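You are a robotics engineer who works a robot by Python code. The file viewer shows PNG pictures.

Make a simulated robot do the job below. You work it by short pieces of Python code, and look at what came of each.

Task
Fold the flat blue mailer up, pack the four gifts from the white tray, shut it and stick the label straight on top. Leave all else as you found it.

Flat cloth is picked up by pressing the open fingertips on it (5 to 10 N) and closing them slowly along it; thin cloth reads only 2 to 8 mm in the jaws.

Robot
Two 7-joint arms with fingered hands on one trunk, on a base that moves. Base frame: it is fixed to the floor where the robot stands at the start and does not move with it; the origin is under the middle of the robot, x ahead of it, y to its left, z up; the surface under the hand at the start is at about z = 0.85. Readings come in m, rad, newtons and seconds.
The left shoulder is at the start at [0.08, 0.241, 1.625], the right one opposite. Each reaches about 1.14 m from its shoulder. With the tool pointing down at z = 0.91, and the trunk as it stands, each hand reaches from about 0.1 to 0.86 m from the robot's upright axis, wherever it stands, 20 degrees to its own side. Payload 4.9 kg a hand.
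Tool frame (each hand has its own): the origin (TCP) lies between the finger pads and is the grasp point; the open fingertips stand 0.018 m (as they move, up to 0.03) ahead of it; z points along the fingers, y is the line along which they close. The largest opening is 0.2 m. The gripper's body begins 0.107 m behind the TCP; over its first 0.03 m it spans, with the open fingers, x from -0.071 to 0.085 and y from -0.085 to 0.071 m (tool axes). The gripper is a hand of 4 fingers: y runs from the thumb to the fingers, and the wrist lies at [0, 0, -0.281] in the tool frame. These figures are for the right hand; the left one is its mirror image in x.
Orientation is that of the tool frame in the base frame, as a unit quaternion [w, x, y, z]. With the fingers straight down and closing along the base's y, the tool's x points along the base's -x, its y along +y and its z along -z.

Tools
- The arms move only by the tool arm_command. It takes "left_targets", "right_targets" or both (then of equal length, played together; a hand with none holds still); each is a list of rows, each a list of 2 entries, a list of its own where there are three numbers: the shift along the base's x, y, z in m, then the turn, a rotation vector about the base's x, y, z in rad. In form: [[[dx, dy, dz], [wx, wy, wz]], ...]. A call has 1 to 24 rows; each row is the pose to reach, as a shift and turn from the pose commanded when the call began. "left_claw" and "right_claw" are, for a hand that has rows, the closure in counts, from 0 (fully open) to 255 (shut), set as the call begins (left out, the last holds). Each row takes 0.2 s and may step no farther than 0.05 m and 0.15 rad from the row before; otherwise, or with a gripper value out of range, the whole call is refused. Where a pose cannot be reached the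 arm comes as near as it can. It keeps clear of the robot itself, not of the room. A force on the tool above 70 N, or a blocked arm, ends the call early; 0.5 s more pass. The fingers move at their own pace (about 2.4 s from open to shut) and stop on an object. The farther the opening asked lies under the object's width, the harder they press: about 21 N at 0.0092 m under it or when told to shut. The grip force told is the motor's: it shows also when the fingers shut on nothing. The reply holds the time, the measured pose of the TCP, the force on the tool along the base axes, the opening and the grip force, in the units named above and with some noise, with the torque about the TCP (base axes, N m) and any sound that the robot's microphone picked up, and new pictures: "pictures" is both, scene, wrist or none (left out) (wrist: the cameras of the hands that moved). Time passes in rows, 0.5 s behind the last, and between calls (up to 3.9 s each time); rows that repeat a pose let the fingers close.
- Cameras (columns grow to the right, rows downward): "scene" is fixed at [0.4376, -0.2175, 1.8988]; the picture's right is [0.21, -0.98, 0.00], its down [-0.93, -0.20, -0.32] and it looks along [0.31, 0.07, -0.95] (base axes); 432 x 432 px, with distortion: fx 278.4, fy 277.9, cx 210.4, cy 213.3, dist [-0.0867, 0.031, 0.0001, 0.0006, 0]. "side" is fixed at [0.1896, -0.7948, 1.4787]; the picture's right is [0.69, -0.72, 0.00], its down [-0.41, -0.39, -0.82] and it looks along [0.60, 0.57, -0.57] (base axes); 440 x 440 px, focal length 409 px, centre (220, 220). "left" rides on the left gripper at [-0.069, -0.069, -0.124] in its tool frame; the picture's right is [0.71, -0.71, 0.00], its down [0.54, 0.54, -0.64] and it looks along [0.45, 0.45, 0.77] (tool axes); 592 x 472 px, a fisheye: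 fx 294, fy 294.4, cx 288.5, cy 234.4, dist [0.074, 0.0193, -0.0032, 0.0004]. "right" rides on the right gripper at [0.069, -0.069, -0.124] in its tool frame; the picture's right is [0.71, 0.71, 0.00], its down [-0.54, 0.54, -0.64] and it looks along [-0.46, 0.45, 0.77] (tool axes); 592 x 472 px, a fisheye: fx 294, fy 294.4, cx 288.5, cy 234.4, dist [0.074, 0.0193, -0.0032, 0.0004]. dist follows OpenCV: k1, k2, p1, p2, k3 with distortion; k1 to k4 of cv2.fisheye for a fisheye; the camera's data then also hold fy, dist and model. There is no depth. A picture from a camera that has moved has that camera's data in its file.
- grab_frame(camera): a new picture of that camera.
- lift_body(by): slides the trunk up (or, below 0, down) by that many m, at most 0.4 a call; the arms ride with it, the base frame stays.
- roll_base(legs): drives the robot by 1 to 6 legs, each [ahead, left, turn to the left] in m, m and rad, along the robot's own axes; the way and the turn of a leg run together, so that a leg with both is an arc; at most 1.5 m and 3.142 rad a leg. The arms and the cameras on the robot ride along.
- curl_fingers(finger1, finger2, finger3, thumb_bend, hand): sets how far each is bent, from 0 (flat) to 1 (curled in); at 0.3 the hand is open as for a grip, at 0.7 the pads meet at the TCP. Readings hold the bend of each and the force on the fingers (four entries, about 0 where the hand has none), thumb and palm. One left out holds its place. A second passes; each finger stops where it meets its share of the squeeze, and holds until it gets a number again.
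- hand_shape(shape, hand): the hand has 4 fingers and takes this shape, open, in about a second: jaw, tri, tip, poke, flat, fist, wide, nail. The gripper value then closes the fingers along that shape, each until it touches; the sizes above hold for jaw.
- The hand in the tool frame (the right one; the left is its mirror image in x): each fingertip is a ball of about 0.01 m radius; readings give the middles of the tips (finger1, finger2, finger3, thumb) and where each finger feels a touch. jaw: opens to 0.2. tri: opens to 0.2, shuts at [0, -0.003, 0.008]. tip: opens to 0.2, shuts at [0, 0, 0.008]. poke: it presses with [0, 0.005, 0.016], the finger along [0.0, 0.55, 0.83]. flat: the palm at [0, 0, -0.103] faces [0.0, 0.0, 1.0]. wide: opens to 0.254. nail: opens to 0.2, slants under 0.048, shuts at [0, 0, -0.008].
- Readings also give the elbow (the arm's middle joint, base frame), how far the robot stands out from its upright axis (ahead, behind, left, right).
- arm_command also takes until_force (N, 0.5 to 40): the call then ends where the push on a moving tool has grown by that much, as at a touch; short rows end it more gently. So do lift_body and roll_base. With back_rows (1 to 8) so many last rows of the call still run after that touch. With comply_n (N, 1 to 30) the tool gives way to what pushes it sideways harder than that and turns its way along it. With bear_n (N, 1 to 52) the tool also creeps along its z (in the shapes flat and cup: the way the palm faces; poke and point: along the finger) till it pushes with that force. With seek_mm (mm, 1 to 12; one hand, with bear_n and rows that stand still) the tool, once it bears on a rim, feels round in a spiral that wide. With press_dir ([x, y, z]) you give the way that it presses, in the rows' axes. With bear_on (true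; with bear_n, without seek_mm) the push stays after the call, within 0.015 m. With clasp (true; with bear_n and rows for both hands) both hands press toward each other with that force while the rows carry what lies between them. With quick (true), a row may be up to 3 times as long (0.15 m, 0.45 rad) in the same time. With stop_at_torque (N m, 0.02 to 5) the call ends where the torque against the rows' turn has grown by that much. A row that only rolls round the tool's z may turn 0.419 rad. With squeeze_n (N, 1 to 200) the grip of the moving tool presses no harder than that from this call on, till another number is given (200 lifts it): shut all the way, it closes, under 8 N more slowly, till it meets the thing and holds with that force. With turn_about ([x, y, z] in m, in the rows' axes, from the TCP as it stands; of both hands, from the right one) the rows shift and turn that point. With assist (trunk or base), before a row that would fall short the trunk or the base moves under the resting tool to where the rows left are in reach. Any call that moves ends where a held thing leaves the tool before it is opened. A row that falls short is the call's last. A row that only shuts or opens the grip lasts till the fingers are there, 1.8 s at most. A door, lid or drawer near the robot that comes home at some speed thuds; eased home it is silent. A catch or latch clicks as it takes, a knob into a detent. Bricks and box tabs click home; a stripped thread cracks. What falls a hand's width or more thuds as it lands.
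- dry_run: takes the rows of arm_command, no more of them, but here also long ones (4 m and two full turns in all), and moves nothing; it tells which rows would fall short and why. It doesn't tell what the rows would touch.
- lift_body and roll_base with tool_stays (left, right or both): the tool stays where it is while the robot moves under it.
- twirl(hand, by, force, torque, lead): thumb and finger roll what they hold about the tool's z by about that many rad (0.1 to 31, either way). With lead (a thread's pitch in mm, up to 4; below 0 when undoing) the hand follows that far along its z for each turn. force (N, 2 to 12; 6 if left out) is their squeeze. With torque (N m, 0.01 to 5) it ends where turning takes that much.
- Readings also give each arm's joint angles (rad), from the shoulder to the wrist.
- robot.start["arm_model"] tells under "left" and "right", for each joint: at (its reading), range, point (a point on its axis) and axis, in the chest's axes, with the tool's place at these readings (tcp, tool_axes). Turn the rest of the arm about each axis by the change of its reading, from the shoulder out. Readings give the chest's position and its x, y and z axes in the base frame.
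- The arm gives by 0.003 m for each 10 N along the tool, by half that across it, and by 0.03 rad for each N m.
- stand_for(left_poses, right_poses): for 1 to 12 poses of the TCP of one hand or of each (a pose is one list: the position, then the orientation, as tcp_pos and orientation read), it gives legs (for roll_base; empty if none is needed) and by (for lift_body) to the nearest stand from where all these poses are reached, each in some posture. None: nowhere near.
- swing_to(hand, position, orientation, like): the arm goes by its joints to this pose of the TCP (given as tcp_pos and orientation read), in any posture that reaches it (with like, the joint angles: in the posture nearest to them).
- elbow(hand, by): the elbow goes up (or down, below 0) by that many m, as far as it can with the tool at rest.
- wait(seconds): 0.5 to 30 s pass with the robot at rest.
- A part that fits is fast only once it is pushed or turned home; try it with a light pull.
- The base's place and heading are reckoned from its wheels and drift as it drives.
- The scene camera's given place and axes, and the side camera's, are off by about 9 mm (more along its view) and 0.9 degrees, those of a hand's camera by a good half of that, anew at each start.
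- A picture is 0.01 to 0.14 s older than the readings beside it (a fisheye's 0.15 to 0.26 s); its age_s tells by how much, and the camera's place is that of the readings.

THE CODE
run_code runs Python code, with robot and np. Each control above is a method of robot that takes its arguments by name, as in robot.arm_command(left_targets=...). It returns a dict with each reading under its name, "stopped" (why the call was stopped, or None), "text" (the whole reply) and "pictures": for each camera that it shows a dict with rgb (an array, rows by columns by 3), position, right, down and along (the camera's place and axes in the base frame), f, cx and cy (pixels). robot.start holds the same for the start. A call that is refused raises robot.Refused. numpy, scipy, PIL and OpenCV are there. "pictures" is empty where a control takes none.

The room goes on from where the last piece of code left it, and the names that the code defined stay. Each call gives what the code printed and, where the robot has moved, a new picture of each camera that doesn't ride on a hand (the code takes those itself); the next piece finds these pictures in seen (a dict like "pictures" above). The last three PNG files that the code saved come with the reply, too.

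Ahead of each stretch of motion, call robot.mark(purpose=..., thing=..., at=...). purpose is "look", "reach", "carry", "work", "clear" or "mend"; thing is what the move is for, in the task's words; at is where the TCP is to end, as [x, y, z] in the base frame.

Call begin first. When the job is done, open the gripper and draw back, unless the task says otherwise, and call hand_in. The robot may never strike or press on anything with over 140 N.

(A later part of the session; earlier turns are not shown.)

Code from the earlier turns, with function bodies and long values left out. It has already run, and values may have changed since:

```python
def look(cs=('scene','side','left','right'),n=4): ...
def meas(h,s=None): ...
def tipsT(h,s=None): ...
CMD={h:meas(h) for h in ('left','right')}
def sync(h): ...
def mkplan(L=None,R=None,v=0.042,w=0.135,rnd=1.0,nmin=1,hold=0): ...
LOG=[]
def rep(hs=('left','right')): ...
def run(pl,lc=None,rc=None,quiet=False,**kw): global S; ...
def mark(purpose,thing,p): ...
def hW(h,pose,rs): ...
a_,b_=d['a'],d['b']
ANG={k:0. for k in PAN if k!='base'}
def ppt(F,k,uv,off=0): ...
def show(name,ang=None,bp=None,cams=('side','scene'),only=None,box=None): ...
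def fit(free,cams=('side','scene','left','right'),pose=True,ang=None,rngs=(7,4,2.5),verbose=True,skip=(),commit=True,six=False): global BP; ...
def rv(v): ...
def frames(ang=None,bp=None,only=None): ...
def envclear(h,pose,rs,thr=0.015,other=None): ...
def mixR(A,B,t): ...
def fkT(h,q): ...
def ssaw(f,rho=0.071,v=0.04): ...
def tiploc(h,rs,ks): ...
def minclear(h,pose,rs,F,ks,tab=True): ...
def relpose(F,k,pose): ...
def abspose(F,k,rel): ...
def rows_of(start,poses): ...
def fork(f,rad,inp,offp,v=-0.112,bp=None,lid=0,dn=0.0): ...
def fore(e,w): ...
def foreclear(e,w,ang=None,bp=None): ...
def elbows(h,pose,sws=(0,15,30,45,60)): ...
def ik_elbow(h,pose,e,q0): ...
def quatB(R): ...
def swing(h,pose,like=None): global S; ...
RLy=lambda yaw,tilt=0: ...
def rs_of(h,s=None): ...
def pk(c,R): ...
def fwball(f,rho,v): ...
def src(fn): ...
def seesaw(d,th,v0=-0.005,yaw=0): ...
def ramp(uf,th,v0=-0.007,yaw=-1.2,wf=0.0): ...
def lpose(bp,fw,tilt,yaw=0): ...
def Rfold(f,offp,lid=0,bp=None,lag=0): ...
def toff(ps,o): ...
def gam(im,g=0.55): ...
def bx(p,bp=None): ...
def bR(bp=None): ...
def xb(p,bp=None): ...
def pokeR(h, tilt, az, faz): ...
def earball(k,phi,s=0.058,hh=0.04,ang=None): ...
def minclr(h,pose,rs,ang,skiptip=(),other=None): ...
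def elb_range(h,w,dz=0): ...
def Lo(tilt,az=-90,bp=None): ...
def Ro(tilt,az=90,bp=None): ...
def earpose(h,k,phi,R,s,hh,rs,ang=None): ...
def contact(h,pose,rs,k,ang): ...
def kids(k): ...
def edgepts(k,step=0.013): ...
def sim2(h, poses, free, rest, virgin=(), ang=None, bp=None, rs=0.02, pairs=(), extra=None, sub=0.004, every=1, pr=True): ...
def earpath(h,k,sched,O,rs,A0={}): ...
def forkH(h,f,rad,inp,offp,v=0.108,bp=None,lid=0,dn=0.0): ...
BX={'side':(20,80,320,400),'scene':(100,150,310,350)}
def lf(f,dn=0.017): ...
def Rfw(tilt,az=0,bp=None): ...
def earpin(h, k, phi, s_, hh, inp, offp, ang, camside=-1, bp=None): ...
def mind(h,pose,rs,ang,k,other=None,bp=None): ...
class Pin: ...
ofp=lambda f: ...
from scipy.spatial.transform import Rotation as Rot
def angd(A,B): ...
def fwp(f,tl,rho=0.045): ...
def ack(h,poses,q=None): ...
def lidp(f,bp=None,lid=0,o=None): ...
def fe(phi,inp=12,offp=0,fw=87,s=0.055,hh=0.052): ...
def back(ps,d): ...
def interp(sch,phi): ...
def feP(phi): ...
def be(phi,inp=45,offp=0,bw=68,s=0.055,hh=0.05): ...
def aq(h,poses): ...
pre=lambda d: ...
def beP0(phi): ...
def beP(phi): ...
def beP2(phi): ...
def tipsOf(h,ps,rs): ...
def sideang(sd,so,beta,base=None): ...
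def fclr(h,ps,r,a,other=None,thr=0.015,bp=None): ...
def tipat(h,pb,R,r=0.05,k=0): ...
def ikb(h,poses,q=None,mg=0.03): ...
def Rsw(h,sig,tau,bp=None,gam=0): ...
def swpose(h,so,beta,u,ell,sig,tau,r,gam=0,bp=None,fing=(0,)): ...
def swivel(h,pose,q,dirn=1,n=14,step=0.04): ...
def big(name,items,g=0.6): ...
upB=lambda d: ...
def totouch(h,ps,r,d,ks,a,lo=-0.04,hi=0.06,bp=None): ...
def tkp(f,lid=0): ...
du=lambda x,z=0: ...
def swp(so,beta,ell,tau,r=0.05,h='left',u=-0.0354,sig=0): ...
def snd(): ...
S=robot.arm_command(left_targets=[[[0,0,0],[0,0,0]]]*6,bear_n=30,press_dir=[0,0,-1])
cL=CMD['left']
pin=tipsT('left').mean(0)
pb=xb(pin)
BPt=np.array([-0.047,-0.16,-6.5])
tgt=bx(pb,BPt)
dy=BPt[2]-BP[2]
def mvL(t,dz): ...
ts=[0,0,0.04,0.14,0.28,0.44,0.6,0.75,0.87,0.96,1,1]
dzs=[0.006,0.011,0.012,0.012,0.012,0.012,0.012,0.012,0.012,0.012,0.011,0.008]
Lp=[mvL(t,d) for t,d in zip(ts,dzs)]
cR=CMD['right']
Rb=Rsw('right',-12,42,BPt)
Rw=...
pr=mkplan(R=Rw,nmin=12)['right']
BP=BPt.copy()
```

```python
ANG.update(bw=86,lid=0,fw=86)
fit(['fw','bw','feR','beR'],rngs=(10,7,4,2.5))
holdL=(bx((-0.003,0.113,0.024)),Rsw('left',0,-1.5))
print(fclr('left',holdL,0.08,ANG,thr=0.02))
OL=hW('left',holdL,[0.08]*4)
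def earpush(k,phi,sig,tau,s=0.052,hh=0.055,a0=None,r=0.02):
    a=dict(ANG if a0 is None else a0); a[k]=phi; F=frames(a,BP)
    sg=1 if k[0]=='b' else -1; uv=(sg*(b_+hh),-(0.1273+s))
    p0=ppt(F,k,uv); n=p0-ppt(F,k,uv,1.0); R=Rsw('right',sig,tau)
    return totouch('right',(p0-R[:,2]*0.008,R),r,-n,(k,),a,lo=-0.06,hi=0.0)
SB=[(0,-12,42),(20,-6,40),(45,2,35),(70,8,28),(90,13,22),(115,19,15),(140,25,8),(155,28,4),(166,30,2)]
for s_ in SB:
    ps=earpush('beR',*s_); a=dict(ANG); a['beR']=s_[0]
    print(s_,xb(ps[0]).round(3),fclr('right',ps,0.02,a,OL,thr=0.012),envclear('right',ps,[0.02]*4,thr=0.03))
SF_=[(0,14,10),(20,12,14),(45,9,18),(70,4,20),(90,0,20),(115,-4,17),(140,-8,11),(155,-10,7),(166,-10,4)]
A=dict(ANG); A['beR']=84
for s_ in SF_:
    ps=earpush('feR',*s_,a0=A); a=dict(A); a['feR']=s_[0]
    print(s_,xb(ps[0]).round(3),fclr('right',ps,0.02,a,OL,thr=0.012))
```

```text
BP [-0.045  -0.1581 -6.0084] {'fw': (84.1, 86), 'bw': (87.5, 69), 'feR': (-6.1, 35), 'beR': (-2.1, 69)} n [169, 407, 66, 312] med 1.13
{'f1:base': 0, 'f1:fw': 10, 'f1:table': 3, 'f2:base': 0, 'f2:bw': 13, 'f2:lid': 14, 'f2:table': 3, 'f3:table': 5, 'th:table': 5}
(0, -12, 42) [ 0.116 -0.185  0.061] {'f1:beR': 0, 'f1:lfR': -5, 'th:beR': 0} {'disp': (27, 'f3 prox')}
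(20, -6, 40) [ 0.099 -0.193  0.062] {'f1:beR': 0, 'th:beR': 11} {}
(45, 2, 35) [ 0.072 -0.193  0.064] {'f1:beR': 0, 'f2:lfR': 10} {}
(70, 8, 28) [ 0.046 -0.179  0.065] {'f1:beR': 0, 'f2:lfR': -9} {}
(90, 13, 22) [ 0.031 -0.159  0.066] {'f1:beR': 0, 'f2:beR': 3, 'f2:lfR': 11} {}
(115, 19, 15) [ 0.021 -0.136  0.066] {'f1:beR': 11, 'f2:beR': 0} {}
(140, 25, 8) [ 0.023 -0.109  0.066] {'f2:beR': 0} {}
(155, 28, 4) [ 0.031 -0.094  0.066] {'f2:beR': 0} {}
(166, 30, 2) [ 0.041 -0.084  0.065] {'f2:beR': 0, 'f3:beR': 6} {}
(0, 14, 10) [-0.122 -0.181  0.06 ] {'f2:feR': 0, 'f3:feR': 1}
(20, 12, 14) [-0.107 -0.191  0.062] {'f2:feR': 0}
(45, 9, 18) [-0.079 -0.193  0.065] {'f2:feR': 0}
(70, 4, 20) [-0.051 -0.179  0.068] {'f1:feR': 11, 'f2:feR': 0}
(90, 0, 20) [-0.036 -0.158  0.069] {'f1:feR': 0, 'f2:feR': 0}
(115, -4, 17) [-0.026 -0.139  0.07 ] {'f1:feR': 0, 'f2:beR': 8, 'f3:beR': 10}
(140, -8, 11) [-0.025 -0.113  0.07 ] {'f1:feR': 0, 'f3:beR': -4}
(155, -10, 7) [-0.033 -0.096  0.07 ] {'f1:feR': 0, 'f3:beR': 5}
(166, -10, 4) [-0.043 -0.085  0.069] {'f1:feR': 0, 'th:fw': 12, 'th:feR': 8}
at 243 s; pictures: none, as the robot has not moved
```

```python
SB=[(0,-10,52,0.055,0.048),(20,-6,52,0.055,0.048),(45,0,49,0.055,0.049),(70,6,41,0.054,0.051),(90,12,31,0.053,0.053),(115,19,19,0.052,0.055),(140,25,9,0.052,0.055),(155,28,4,0.052,0.055),(166,30,2,0.052,0.055)]
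def beRp(phi): return earpush('beR',phi,*interp(SB,phi))
for p in (0,10,20,32,45,58,70,80,90,102,115,140,155,166):
    ps=beRp(p); a=dict(ANG); a['beR']=p
    print(p,xb(ps[0]).round(3),fclr('right',ps,0.02,a,OL,thr=0.012),envclear('right',ps,[0.02]*4,thr=0.03))
SF_=[(0,14,10,0.052,0.058),(20,12,14,0.052,0.058),(45,9,18,0.05,0.059),(70,6,20,0.048,0.06),(90,4,20,0.046,0.061),(115,3,16,0.046,0.062),(140,0,9,0.046,0.062),(155,-5,5,0.047,0.062),(166,-8,2,0.048,0.061)]
A=dict(ANG); A['beR']=84
def feRp(phi): return earpush('feR',phi,*interp(SF_,phi),a0=A)
for p in (0,20,45,70,90,102,115,128,140,155,166):
    ps=feRp(p); a=dict(A); a['feR']=p
    print(p,xb(ps[0]).round(3),fclr('right',ps,0.02,a,OL,thr=0.012))
```

```text
0 [ 0.118 -0.189  0.053] {'f1:beR': 0, 'th:beR': 1} {'table': (23, 'f3 tip'), 'disp': (13, 'f3 prox'), 'label': (8, 'palm')}
10 [ 0.108 -0.193  0.053] {'f1:beR': 0, 'th:beR': 7} {'table': (24, 'f3 tip'), 'disp': (25, 'f3 prox'), 'label': (11, 'palm')}
20 [ 0.097 -0.196  0.054] {'f1:beR': 0, 'th:beR': 10} {'table': (25, 'f3 tip'), 'label': (21, 'palm')}
32 [ 0.082 -0.197  0.055] {'f1:beR': 0, 'th:beR': 12} {'table': (27, 'f3 tip')}
45 [ 0.067 -0.194  0.056] {'f1:beR': 0} {'table': (29, 'f3 tip')}
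58 [ 0.053 -0.187  0.058] {'f1:beR': 0, 'f2:lfR': 1} {}
70 [ 0.043 -0.178  0.06 ] {'f1:beR': 0, 'f2:beR': 11, 'f2:lfR': -8} {}
80 [ 0.035 -0.169  0.062] {'f1:beR': 0, 'f2:beR': 7, 'f2:lfR': 2} {}
90 [ 0.03  -0.158  0.064] {'f1:beR': 0, 'f2:beR': 3, 'f2:lfR': 11} {}
102 [ 0.025 -0.146  0.065] {'f1:beR': 2, 'f2:beR': 0} {}
115 [ 0.022 -0.135  0.066] {'f1:beR': 9, 'f2:beR': 0} {}
140 [ 0.023 -0.11   0.066] {'f2:beR': 0} {}
155 [ 0.031 -0.094  0.066] {'f2:beR': 0} {}
166 [ 0.041 -0.084  0.065] {'f2:beR': 0, 'f3:beR': 6} {}
0 [-0.122 -0.181  0.063] {'f2:feR': 0, 'f3:feR': 2}
20 [-0.106 -0.191  0.065] {'f2:feR': 0}
45 [-0.08  -0.192  0.069] {'f2:feR': 0}
70 [-0.055 -0.177  0.072] {'f1:feR': 10, 'f2:feR': 0}
90 [-0.043 -0.158  0.074] {'f1:feR': 0, 'f2:feR': 1}
102 [-0.037 -0.152  0.076] {'f1:feR': 0, 'f2:feR': 9}
115 [-0.033 -0.142  0.077] {'f1:feR': 0}
128 [-0.029 -0.13   0.077] {'f1:feR': 0, 'f3:beR': 9}
140 [-0.03  -0.118  0.077] {'f1:feR': 0, 'f3:beR': 6}
155 [-0.036 -0.1    0.076] {'f1:feR': 0}
166 [-0.045 -0.089  0.075] {'f1:fw': 12, 'f1:feR': 0, 'th:fw': 11, 'th:feR': 7}
at 243 s; pictures: none, as the robot has not moved
```

```python
for p in (0,20,35,50,60,70,80):
    row=[]
    for sig,tau in ((-3,48),(5,48),(12,48),(18,46),(24,40),(18,52)):
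        ps=earpush('beR',p,sig,tau,0.056,0.048); a=dict(ANG); a['beR']=p
        c=fclr('right',ps,0.02,a,OL,thr=0.03); e=envclear('right',ps,[0.02]*4,thr=0.05)
        row.append((min([v for k,v in c.items() if 'lfR' in k or 'lid' in k]+[30]),min([v[0] for k,v in e.items() if k!='table']+[50])))
    print(p,row)
```

```text
0 [(8, 22), (8, 27), (7, 30), (5, 36), (-1, 37), (10, 31)]
20 [(27, 30), (28, 37), (28, 43), (27, 45), (23, 45), (29, 46)]
35 [(28, 46), (28, 50), (28, 50), (26, 50), (22, 50), (30, 50)]
50 [(13, 50), (13, 50), (14, 50), (14, 50), (11, 50), (21, 50)]
60 [(3, 50), (4, 50), (8, 50), (10, 50), (10, 50), (17, 50)]
70 [(-6, 50), (0, 50), (6, 50), (11, 50), (15, 50), (16, 50)]
80 [(-7, 50), (1, 50), (9, 50), (15, 50), (22, 50), (18, 50)]
at 243 s; pictures: none, as the robot has not moved
```

```python
SB=[(0,6,50,0.055,0.048),(20,11,50,0.055,0.048),(45,17,50,0.055,0.048),(62,20,47,0.055,0.049),(80,22,40,0.054,0.051),(95,22,30,0.053,0.053),(115,23,19,0.052,0.055),(140,26,9,0.052,0.055),(155,28,4,0.052,0.055),(168,30,2,0.052,0.055)]
for p in (0,10,20,32,45,58,70,80,90,102,115,140,155,166):
    ps=beRp(p); a=dict(ANG); a['beR']=p
    print(p,xb(ps[0]).round(3),fclr('right',ps,0.02,a,OL,thr=0.012))
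g=beRp(0); pre_=(g[0]+bR()@np.array([0.011,-0.002,0]),g[1])
pr=mkplan(R=[(pre_[0]+bR()@np.array([0.006,-0.035,0.035]),mixR(CMD['right'][1],g[1],0.8)),pre_+(0.015,)],nmin=8)['right']
for ps in pr: print(xb(ps[0]).round(3),fclr('right',ps,0.02,ANG,OL,thr=0.012),envclear('right',ps,[0.02]*4,thr=0.02))
cL=CMD['left']; pL=xb(cL[0]); print(pL)
Lp=[(bx((pL[0]+(-0.003-pL[0])*t,pL[1]+(0.113-pL[1])*t,w_)),mixR(cL[1],holdL[1],t)) for t,w_ in ((0,0.02),(0.05,0.028),(0.25,0.032),(0.5,0.033),(0.75,0.033),(0.93,0.032),(1,0.031),(1,0.03))]
print(len(pr),len(Lp))
ack('right',pr+mkplan(R=[pr[-1]]+[beRp(p) for p in (0,20,45,70,90,115,140,166)])['right'][-14:])
```

```text
0 [ 0.125 -0.188  0.053] {'f1:beR': 0, 'f1:lfR': 9, 'th:beR': 3}
10 [ 0.114 -0.195  0.053] {'f1:beR': 0, 'th:beR': 8}
20 [ 0.102 -0.199  0.054] {'f1:beR': 0}
32 [ 0.087 -0.201  0.054] {'f1:beR': 0}
45 [ 0.069 -0.198  0.055] {'f1:beR': 0}
58 [ 0.053 -0.191  0.057] {'f1:beR': 0}
70 [ 0.041 -0.182  0.059] {'f1:beR': 0, 'f2:lfR': 11}
80 [ 0.033 -0.171  0.06 ] {'f1:beR': 0, 'f2:beR': 11}
90 [ 0.028 -0.159  0.062] {'f1:beR': 0, 'f2:beR': 6}
102 [ 0.024 -0.145  0.064] {'f1:beR': 0, 'f2:beR': 0}
115 [ 0.022 -0.135  0.066] {'f1:beR': 8, 'f2:beR': 0}
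140 [ 0.023 -0.109  0.066] {'f2:beR': 0}
155 [ 0.031 -0.094  0.066] {'f2:beR': 0}
166 [ 0.041 -0.084  0.065] {'f2:beR': 0, 'f3:beR': 6}
[ 0.127 -0.255  0.145] {} {}
[ 0.134 -0.242  0.119] {} {}
[ 0.139 -0.23   0.097] {} {'disp': (16, 'f3 prox'), 'label': (19, 'f3 prox')}
[ 0.14  -0.22   0.083] {} {'disp': (7, 'f3 prox'), 'label': (16, 'f3 prox')}
[ 0.139 -0.212  0.075] {} {'disp': (9, 'f3 prox'), 'label': (16, 'f3 prox')}
[ 0.138 -0.205  0.067] {} {'disp': (12, 'f3 prox'), 'label': (17, 'f3 prox')}
[ 0.137 -0.198  0.06 ] {'f1:lfR': 11} {'disp': (16, 'f3 prox'), 'label': (17, 'f3 prox')}
[ 0.136 -0.19   0.053] {'f1:beR': 8, 'f1:lfR': 8, 'th:beR': 11} {'disp': (20, 'f3 prox'), 'label': (18, 'f3 prox')}
[0.01322085 0.13019647 0.01450009]
8 8
right forearm-trunk 0.449 ik err 0.0002 last q [ 1.48  0.79 -2.14  2.28  0.21 -1.46  0.29] elbow [-0.4  -0.57  0.27] max|v| 0.67 min elbow w 0.27 | q4max 2.3 q6 -1.46 -0.78
at 243 s; pictures: none, as the robot has not moved
```

```python
best=None
for o1 in ((0.0,-0.025,0.04),(0.0,-0.018,0.04),(0.004,-0.015,0.045),(-0.003,-0.028,0.035),(0.006,-0.02,0.05)):
    pre_=(g[0]+bR()@np.array([0.008,-0.002,0.002]),g[1])
    P_=mkplan(R=[(pre_[0]+bR()@np.array(o1),mixR(CMD['right'][1],g[1],0.75)),pre_+(0.015,)],nmin=8)['right']
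    m1=min([v for ps in P_[:-1] for v in fclr('right',ps,0.02,ANG,thr=0.03).values()]+[30]); m2=min([v[0] for ps in P_ for k,v in envclear('right',ps,[0.02]*4,thr=0.04).items() if k!='table']+[40])
    print(o1,m1,m2)
    if best is None or min(m1*2,m2)>best[0]: best=(min(m1*2,m2),P_)
pr=best[1]
mark('reach','blue mailer: back right ear',pr[-1][0])
run({'left':Lp,'right':pr},lc=77)
mark('work','blue mailer: hold its base',holdL[0])
S=robot.arm_command(left_targets=[[[0,0,0],[0,0,0]]]*4,bear_n=34,bear_on=True,press_dir=[0,0,-1]); LOG.append(S)
rep(); V=look()
fit(['fw','bw','beR'],rngs=(7,4,2.5))
print([xb(t).round(4) for t in tipsT('left')])
show('b.png',ANG,BP,['left','right'])
```

```text
(0.0, -0.025, 0.04) 8 19
(0.0, -0.018, 0.04) 5 20
(0.004, -0.015, 0.045) 2 20
(-0.003, -0.028, 0.035) 9 18
(0.006, -0.02, 0.05) 3 20
L p [-0.0361 -0.0447  0.0279] z [-0.    0.02 -1.  ] F [-0.4  0.1  0.3] w 0.1382 g 0.0 ff [0.0, 0.0, 0.0, 0.0, 0.1, 0.0] q [0.49, 0.94, -1.76, 1.84, 0.91, -1.6, 0.5]
R p [ 0.0688 -0.3607  0.0499] z [ 0.19  0.75 -0.64] F [-0.9  0.9 -1.1] w 0.0184 g 0.0 ff [0.0, 0.1, 0.0, 0.1, 0.0, 0.1] q [1.46, 0.96, -1.79, 1.52, 1.86, -1.08, -0.74]
t 245.4 stopped: None ["left joints allow a turn about the tool's z of: [3.84, -3.142]", "right joints allow a turn about the tool's z of: [4.189, -2.269]"]
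L p [-0.0367 -0.0468  0.0206] z [ 0.   -0.02 -1.  ] F [-0.8  2.9 27.4] w 0.1375 g 0.0 ff [12.7, 13.4, 1.0, 0.0, 0.0, 0.0] q [0.52, 0.92, -1.77, 1.83, 0.9, -1.56, 0.48]
R p [ 0.0685 -0.3603  0.0499] z [ 0.19  0.75 -0.64] F [ 0.9 -0.5  0.3] w 0.0184 g 0.1 ff [0.0, 0.0, 0.1, 0.0, 0.0, 0.1] q [1.45, 0.96, -1.79, 1.52, 1.86, -1.08, -0.74]
t 246.5 stopped: None ["left joints allow a turn about the tool's z of: [3.84, -3.142]"]
BP [-0.0473 -0.1619 -4.1894] {'fw': (87.9, 138), 'bw': (87.6, 79), 'beR': (-1.4, 51)} n [316, 375, 112, 119] med 1.19
[array([-0.0553,  0.0627,  0.0145]), array([0.0565, 0.0591, 0.0148]), array([0.0594, 0.1705, 0.012 ]), array([-0.0515,  0.1727,  0.0112])]
at 246 s; pictures: scene, side, b.png
```

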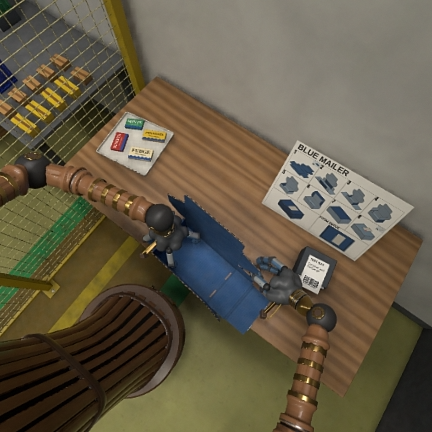

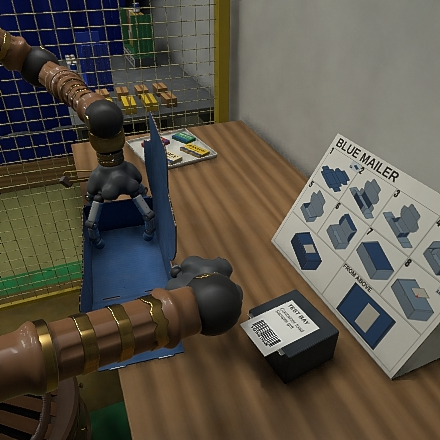

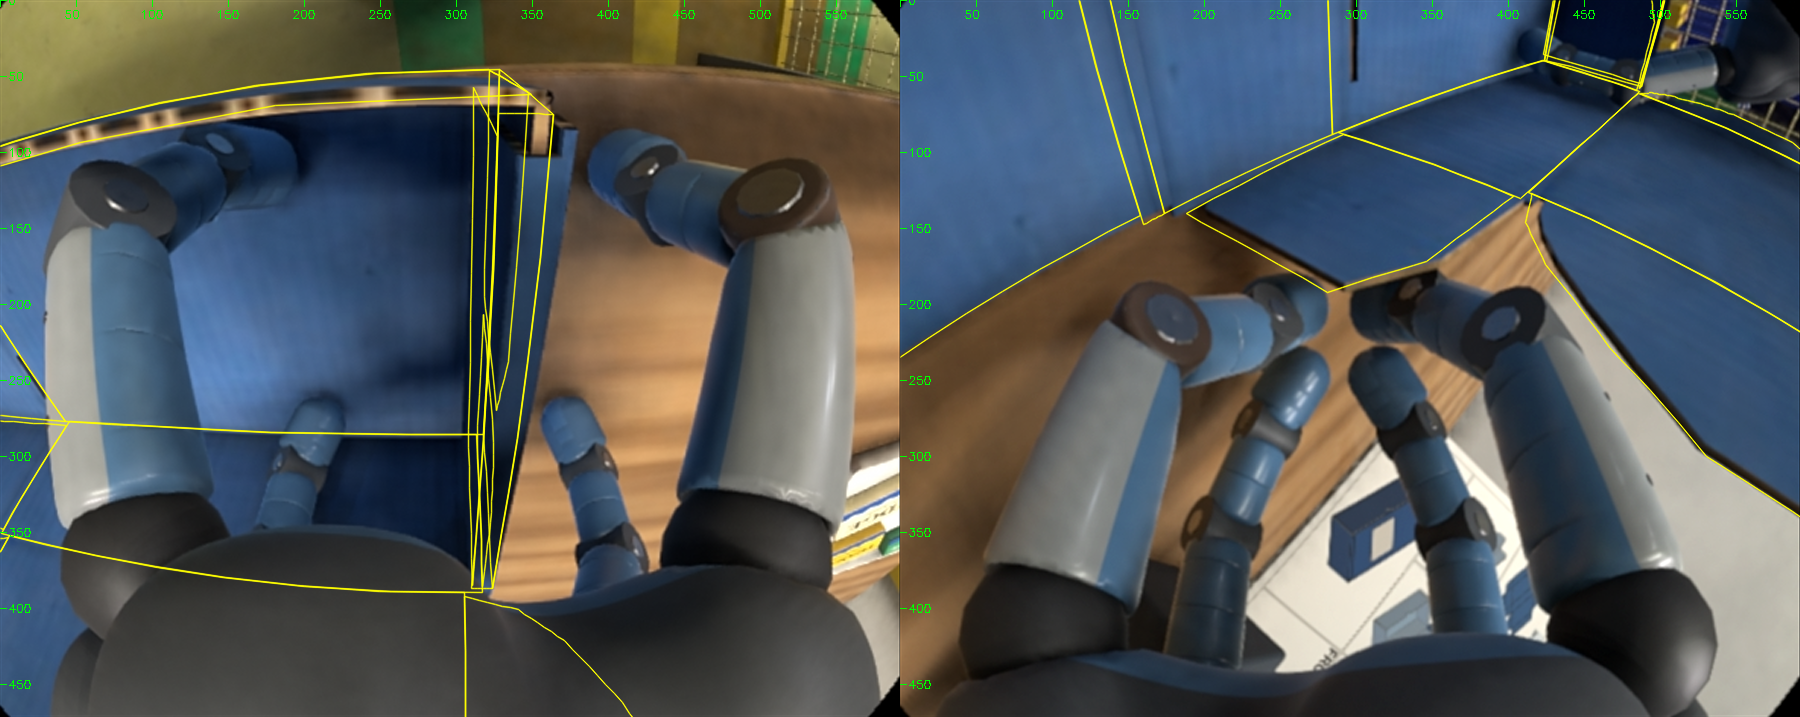

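```python
BP[1]+=0.002
OL=hW('left',meas('left'),rs_of('left'))
off=meas('right')[0]-CMD['right'][0]; print(off)
phis=[0,10,22,35,48,60,71,81,90,99,108,118,129,140]
Rp=[beRp(p) for p in phis]; Rp=[(p-off*0.5,R) for p,R in Rp]
print([round(angd(a[1],b[1]),1) for a,b in zip([CMD['right']]+Rp,Rp)],[round(np.linalg.norm(a[0]-b[0]),3) for a,b in zip([CMD['right']]+Rp,Rp)])
ack('right',Rp+[beRp(153),beRp(166)])
mark('work','blue mailer: back right ear',Rp[-1][0])
run({'right':Rp}); rep(('left',))
V=look(); ANG.update(beR=140)
fit(['fw','bw','beR'],rngs=(10,7,4,2.5))
show('b.png',ANG,BP,['left','right'])
```

```text
[ 0.00148077  0.00099451 -0.00482836]
[np.float64(1.8), np.float64(2.5), np.float64(3.0), np.float64(3.1), np.float64(3.0), np.float64(3.0), np.float64(4.1), np.float64(4.3), np.float64(6.0), np.float64(5.5), np.float64(5.0), np.float64(5.1), np.float64(4.6), np.float64(4.6)] [np.float64(0.006), np.float64(0.013), np.float64(0.015), np.float64(0.017), np.float64(0.018), np.float64(0.016), np.float64(0.014), np.float64(0.013), np.float64(0.012), np.float64(0.012), np.float64(0.008), np.float64(0.008), np.float64(0.011), np.float64(0.012)]
right forearm-trunk 0.452 ik err 0.0002 last q [ 1.48  0.81 -2.14  2.27  0.23 -1.43  0.27] elbow [-0.41 -0.57  0.28] max|v| 0.64 min elbow w 0.28 | q4max 2.3 q6 -1.43 -0.79
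R p [-0.0336 -0.2704  0.0661] z [ 0.45  0.11 -0.89] F [-1.7  0.2  0.8] w 0.0184 g 0.0 ff [0.0, 0.9, 0.1, 0.0, 0.0, 0.0] q [1.54, 0.97, -2.17, 2.31, 0.42, -1.26, 0.33]
t 250.4 stopped: None ["right joints allow a turn about the tool's z of: [2.967, -4.363]"]
L p [-0.0361 -0.0466  0.022 ] z [ 0.   -0.02 -1.  ] F [-0.3  6.5 34.3] w 0.1412 g 0.2 ff [17.7, 12.7, 3.3, 0.0, 0.0, 0.1] q [0.52, 0.92, -1.77, 1.83, 0.9, -1.56, 0.47]
t 250.4 stopped: None ["right joints allow a turn about the tool's z of: [2.967, -4.363]"]
BP [-0.0483 -0.1612 -5.1201] {'fw': (88.9, 105), 'bw': (87.2, 57), 'beR': (144.9, 51)} n [385, 313, 115, 127] med 0.95
at 250 s; pictures: scene, side, b.png
```

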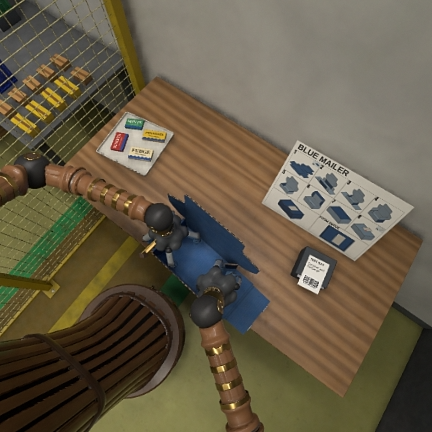

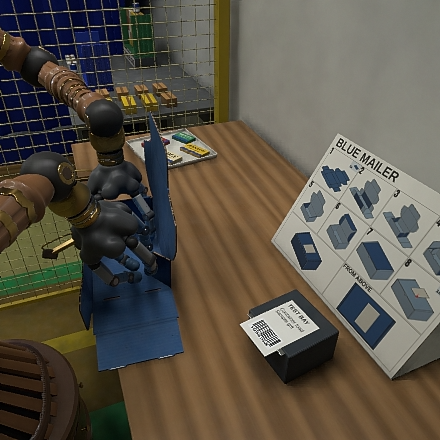

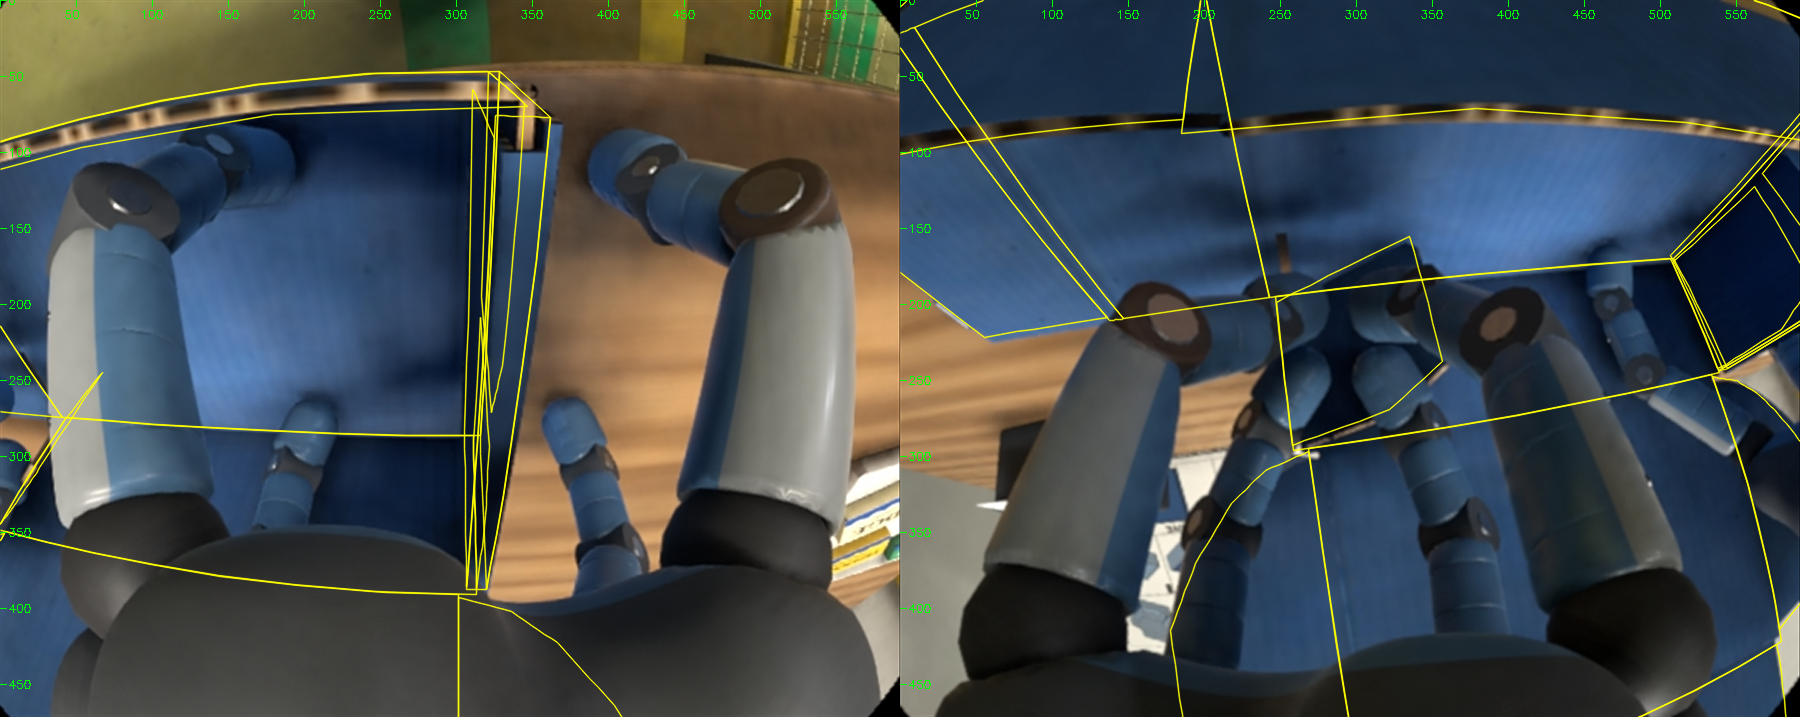

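```python
Rp=[beRp(p) for p in (148,155,161,165,167)]; Rp=[(p-off*0.3,R) for p,R in Rp]
mark('work','blue mailer: back right ear',Rp[-1][0])
run({'right':Rp},until_force=4); rep(('left',))
V=look(); ANG.update(beR=168)
fit(['fw','bw','beR'],rngs=(10,7,4,2.5))
show('b.png',ANG,BP,['right','scene'],box=BX)
```

```text
R p [-0.0146 -0.2483  0.0628] z [ 0.5  -0.01 -0.86] F [-0.2 -0.5  0.9] w 0.019 g 0.1 ff [0.0, 0.6, 0.0, 0.0, 0.0, 0.0] q [1.42, 0.89, -2.17, 2.29, 0.24, -1.41, 0.39]
t 252.2 stopped: None ["right joints allow a turn about the tool's z of: [2.967, -4.538]"]
L p [-0.0359 -0.0467  0.0218] z [-0.01 -0.02 -1.  ] F [ 0.9  4.8 33.3] w 0.1408 g 0.0 ff [19.2, 11.0, 2.8, 0.0, 0.0, 0.1] q [0.52, 0.92, -1.76, 1.83, 0.91, -1.56, 0.46]
t 252.2 stopped: None ["right joints allow a turn about the tool's z of: [2.967, -4.538]"]
BP [-0.0479 -0.1618 -5.2002] {'fw': (88.7, 103), 'bw': (87.3, 36), 'beR': (166.0, 42)} n [381, 297, 108, 110] med 0.90
at 252 s; pictures: scene, side, b.png
```

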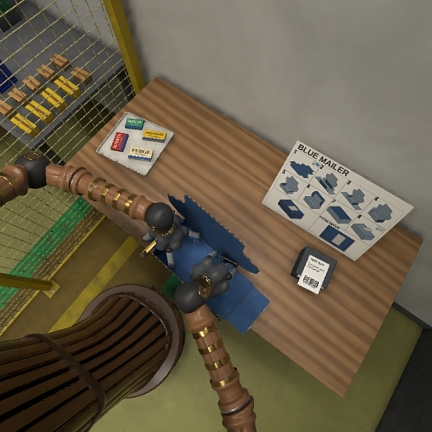

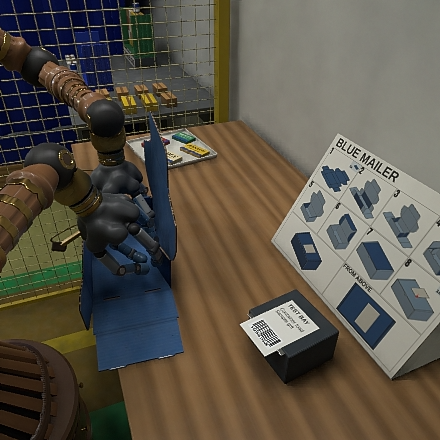

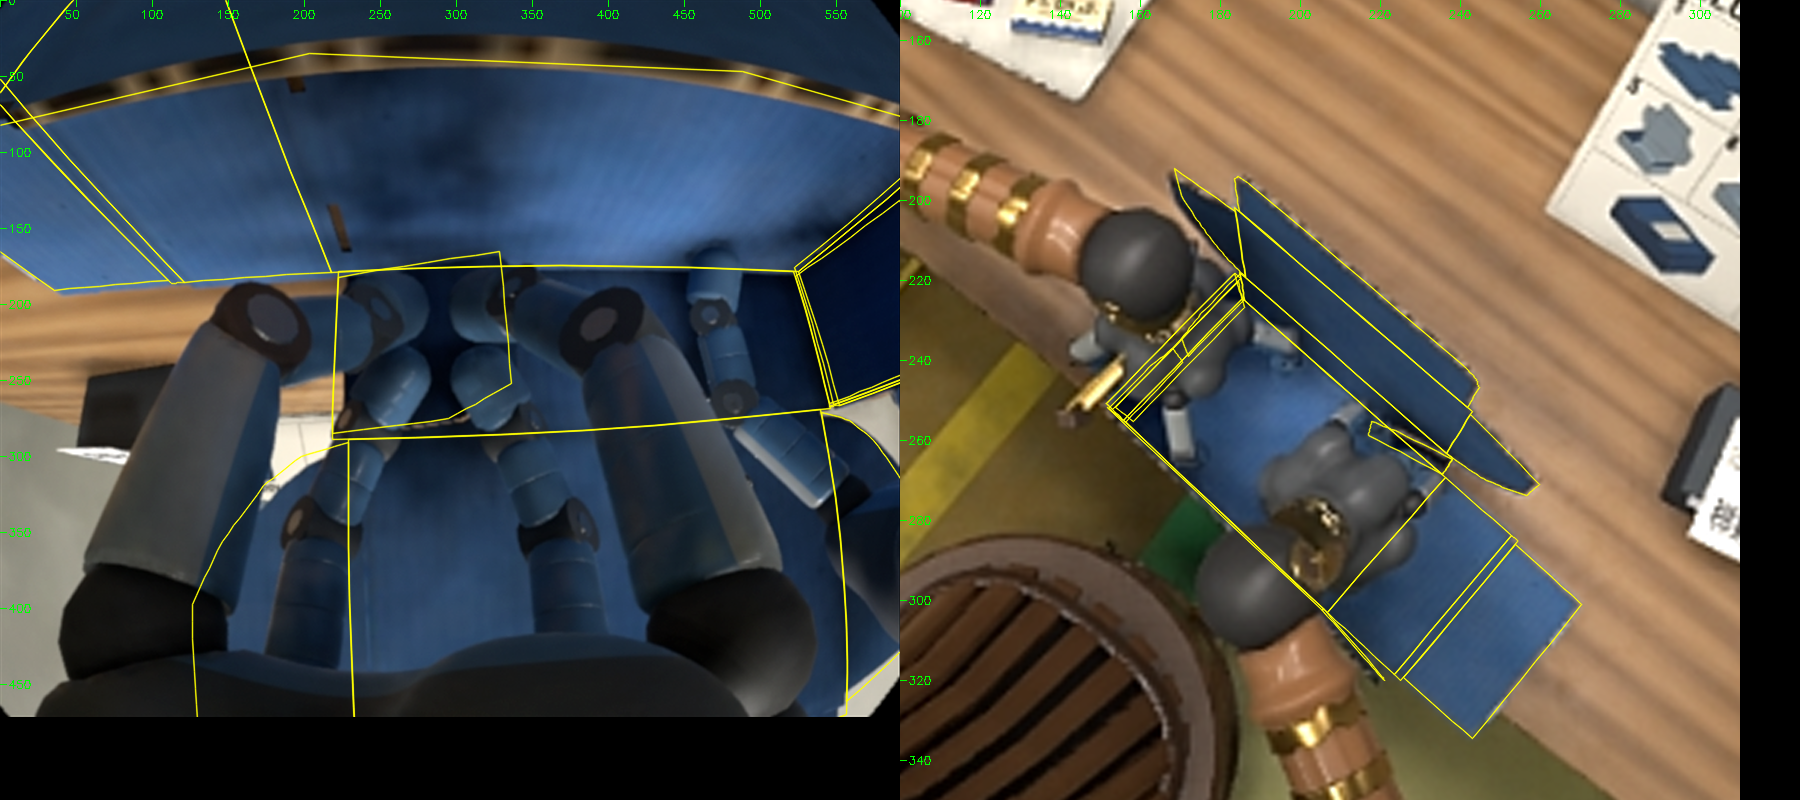

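```python
c0=CMD['right']; du=lambda x,y=0,z=0: bR()@np.array([x,y,z])
A=dict(ANG); A['beR']=86; A['feR']=-2
g=feRp(-2)
Rp=[(c0[0]+du(0.004,0.001),c0[1]),(c0[0]+du(0.006,0.001),c0[1]),(c0[0]+du(0.006,0.001),c0[1])]+[beRp(p) for p in (162,148,132,116,102,90,81)]
old=CMD['right']; CMD['right']=Rp[-1]
tr=mkplan(R=[(Rp[-1][0]+du(-0.012,-0.022,0.022),mixR(Rp[-1][1],g[1],0.25),0.025),(bx((-0.05,-0.2,0.114)),mixR(Rp[-1][1],g[1],0.7)),(bx((-0.125,-0.19,0.112)),g[1]),(g[0]+du(-0.016,0,0.02),g[1],0.025),(g[0]+du(-0.01,0,0),g[1],0.018)])['right']; CMD['right']=old
for ps in tr: print(xb(ps[0]).round(3),fclr('right',ps,0.02,A,OL,thr=0.012))
Rp+=tr
print([round(angd(a[1],b[1]),1) for a,b in zip([CMD['right']]+Rp,Rp)])
ack('right',Rp); ack('right',Rp+[feRp(p) for p in (0,20,45,70,90,115,140,166)])
```

```text
[ 0.022 -0.184  0.076] {}
[-0.    -0.193  0.091] {}
[-0.033 -0.197  0.105] {}
[-0.069 -0.197  0.112] {}
[-0.104 -0.192  0.11 ] {}
[-0.125 -0.186  0.1  ] {}
[-0.129 -0.181  0.083] {}
[-0.126 -0.18   0.066] {'f2:feR': 9, 'f3:feR': 9}
[np.float64(0.0), np.float64(0.0), np.float64(0.0), np.float64(1.1), np.float64(4.0), np.float64(6.2), np.float64(6.7), np.float64(7.6), np.float64(7.2), np.float64(6.0), np.float64(5.4), np.float64(6.0), np.float64(6.4), np.float64(5.7), np.float64(4.3), np.float64(2.3), np.float64(0.4), np.float64(0.0)]
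right forearm-trunk 0.450 ik err 0.0001 last q [ 1.76  1.24 -2.37  2.48  0.6  -1.15  0.32] elbow [-0.52 -0.68  0.43] max|v| 0.70 min elbow w 0.30 | q4max 2.54 q6 -1.42 -0.58
right forearm-trunk 0.450 ik err 0.0001 last q [ 1.08  1.27 -2.03  2.13  1.21 -1.38  0.47] elbow [-0.24 -0.62  0.45] max|v| 0.70 min elbow w 0.30 | q4max 2.54 q6 -1.42 -0.58
at 252 s; pictures: none, as the robot has not moved
```

```python
SF_=[(0,3,16,0.052,0.058),(20,4,18,0.052,0.058),(45,4,20,0.05,0.059),(70,4,20,0.048,0.06),(90,4,20,0.046,0.061),(115,3,16,0.046,0.062),(140,0,9,0.046,0.062),(155,-5,5,0.047,0.062),(172,-9,2,0.048,0.061)]
g=feRp(-2)
Rp=Rp[:10]
old=CMD['right']; CMD['right']=Rp[-1]
tr=mkplan(R=[(Rp[-1][0]+du(-0.012,-0.028,0.008),mixR(Rp[-1][1],g[1],0.3),0.025),(bx((-0.05,-0.238,0.085)),mixR(Rp[-1][1],g[1],0.85)),(bx((-0.118,-0.232,0.082)),g[1]),(g[0]+du(-0.014,-0.012,0.006),g[1],0.025),(g[0]+du(-0.009,0,0),g[1],0.018)])['right']; CMD['right']=old
for ps in tr: print(xb(ps[0]).round(3),fclr('right',ps,0.02,A,OL,thr=0.012))
Rp+=tr
ack('right',Rp)
Q,E,EL=aq('right',Rp)
if Q[:,3].max()<2.5:
    mark('reach','blue mailer: front right ear',Rp[-1][0])
    run({'right':Rp}); rep(('left',))
    V=look(); ANG.update(beR=86,feR=-3)
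    fit(['fw','bw','beR','feR'],rngs=(10,7,4,2.5))
    show('b.png',ANG,BP,['right','scene'],box=BX)
```

```text
[ 0.021 -0.191  0.067] {}
[-0.001 -0.21   0.074] {}
[-0.032 -0.226  0.08 ] {}
[-0.067 -0.234  0.083] {'f1:feR': 6}
[-0.101 -0.23   0.082] {'f2:feR': 4}
[-0.123 -0.216  0.078] {'f2:feR': 10}
[-0.129 -0.197  0.073] {'f2:feR': 11}
[-0.129 -0.18   0.066] {'f2:feR': 9, 'f3:feR': 8}
right forearm-trunk 0.457 ik err 0.0000 last q [ 1.64  1.35 -2.29  2.38  0.99 -1.02  0.21] elbow [-0.47 -0.7   0.48] max|v| 0.71 min elbow w 0.30 | q4max 2.38 q6 -1.42 -0.58
R p [-0.1944 -0.3344  0.0665] z [ 0.08  0.27 -0.96] F [-3.5 -4.9  5.4] w 0.0181 g 0.0 ff [3.4, 6.5, 0.1, 0.1, 0.0, 0.0] q [1.65, 1.37, -2.3, 2.39, 0.98, -1.0, 0.22]
t 256.5 stopped: None ["right joints allow a turn about the tool's z of: [2.967, -3.665]"]
L p [-0.0355 -0.0477  0.0222] z [ 0.   -0.02 -1.  ] F [ 4.4  2.9 32.5] w 0.1389 g 0.1 ff [16.9, 12.9, 2.3, 0.0, 0.0, 0.1] q [0.52, 0.92, -1.76, 1.83, 0.9, -1.55, 0.45]
t 256.5 stopped: None ["right joints allow a turn about the tool's z of: [2.967, -3.665]"]
BP [-0.048  -0.1606 -4.9583] {'fw': (87.1, 179), 'bw': (87.2, 52), 'beR': (88.5, 74), 'feR': (-2.4, 42)} n [501, 377, 122, 119] med 1.05
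at 257 s; pictures: scene, side, b.png
```

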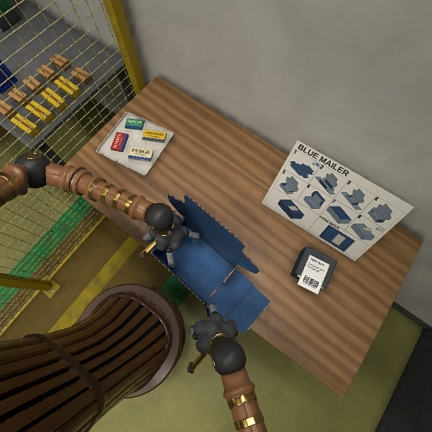

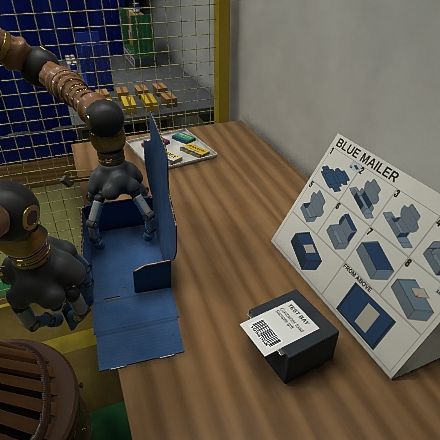

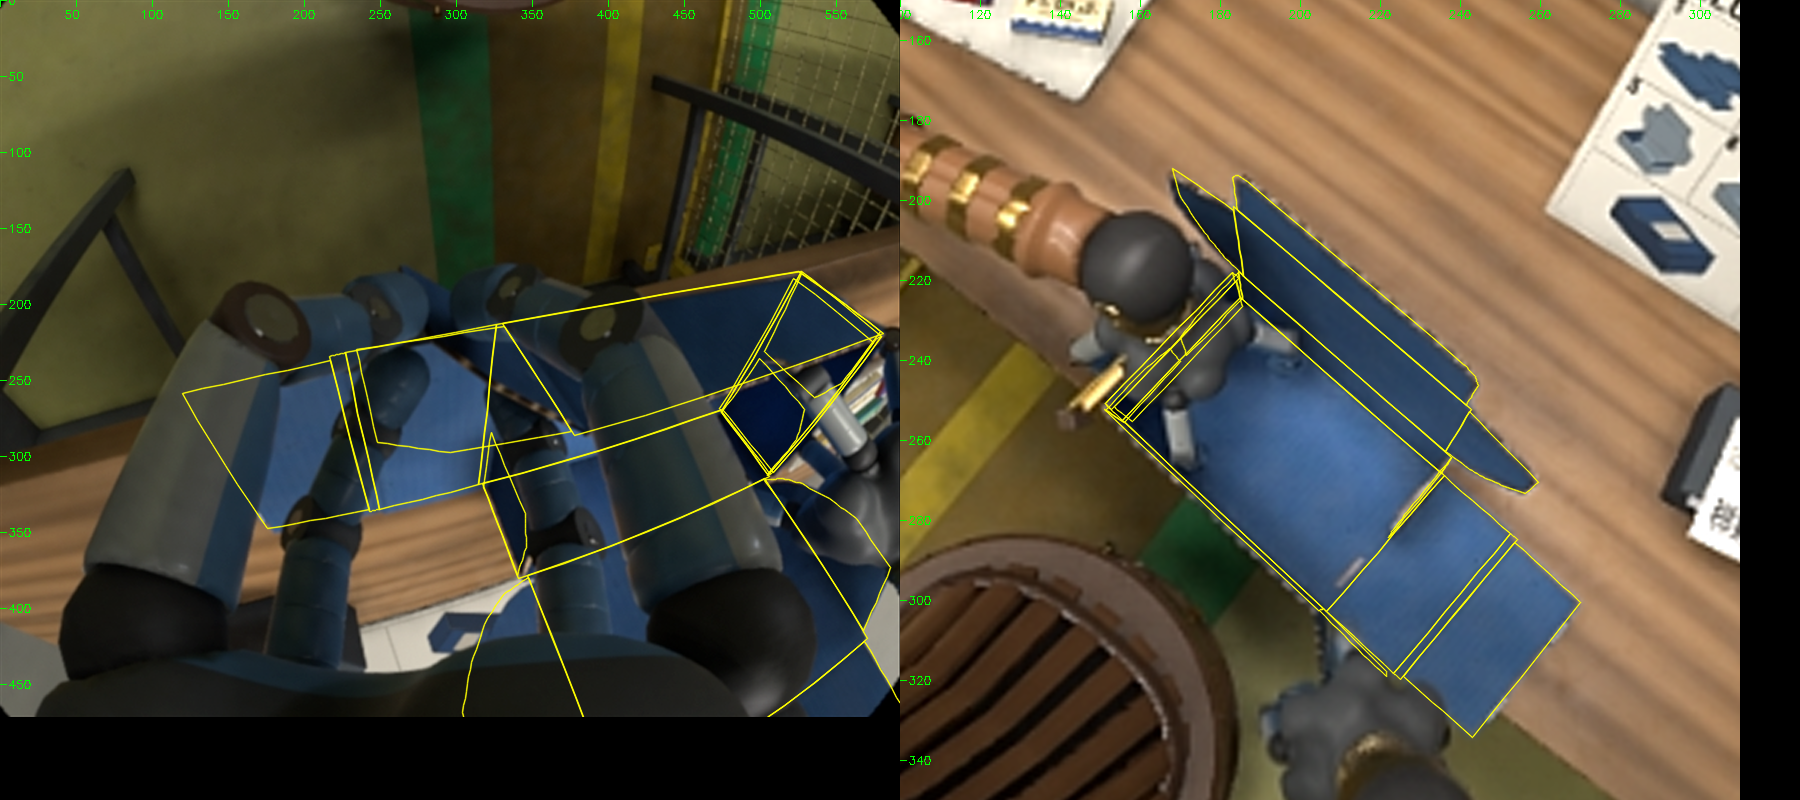

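```python
for f0 in (-45,-58):
    a=dict(ANG); a['feR']=f0
    fit(['feR'],ang=a,rngs=(10,7,4,2.5),pose=False,commit=False)
print([xb(t).round(4) for t in tipsT('right')], S['right_touch'])
ANG['feR']=-55
show('b.png',ANG,BP,['right','side'],box={'side':(0,200,160,380)})
big('a.png',[('right',(200,120,460,330),4)])
```

```text
BP [-0.048  -0.1606 -4.9583] {'feR': (-39.3, 35)} n [491, 378, 119, 121] med 1.05
BP [-0.048  -0.1606 -4.9583] {'feR': (-54.2, 40)} n [488, 385, 119, 122] med 1.07
[array([-0.145 , -0.1706,  0.0605]), array([-0.1302, -0.183 ,  0.0687]), array([-0.1172, -0.1973,  0.0556]), array([-0.1434, -0.1963,  0.0544])] [[0.0124, -0.0007, 0.0065], [0.01, 0.0026, 0.0041], None, None]
at 257 s; pictures: b.png, a.png
```

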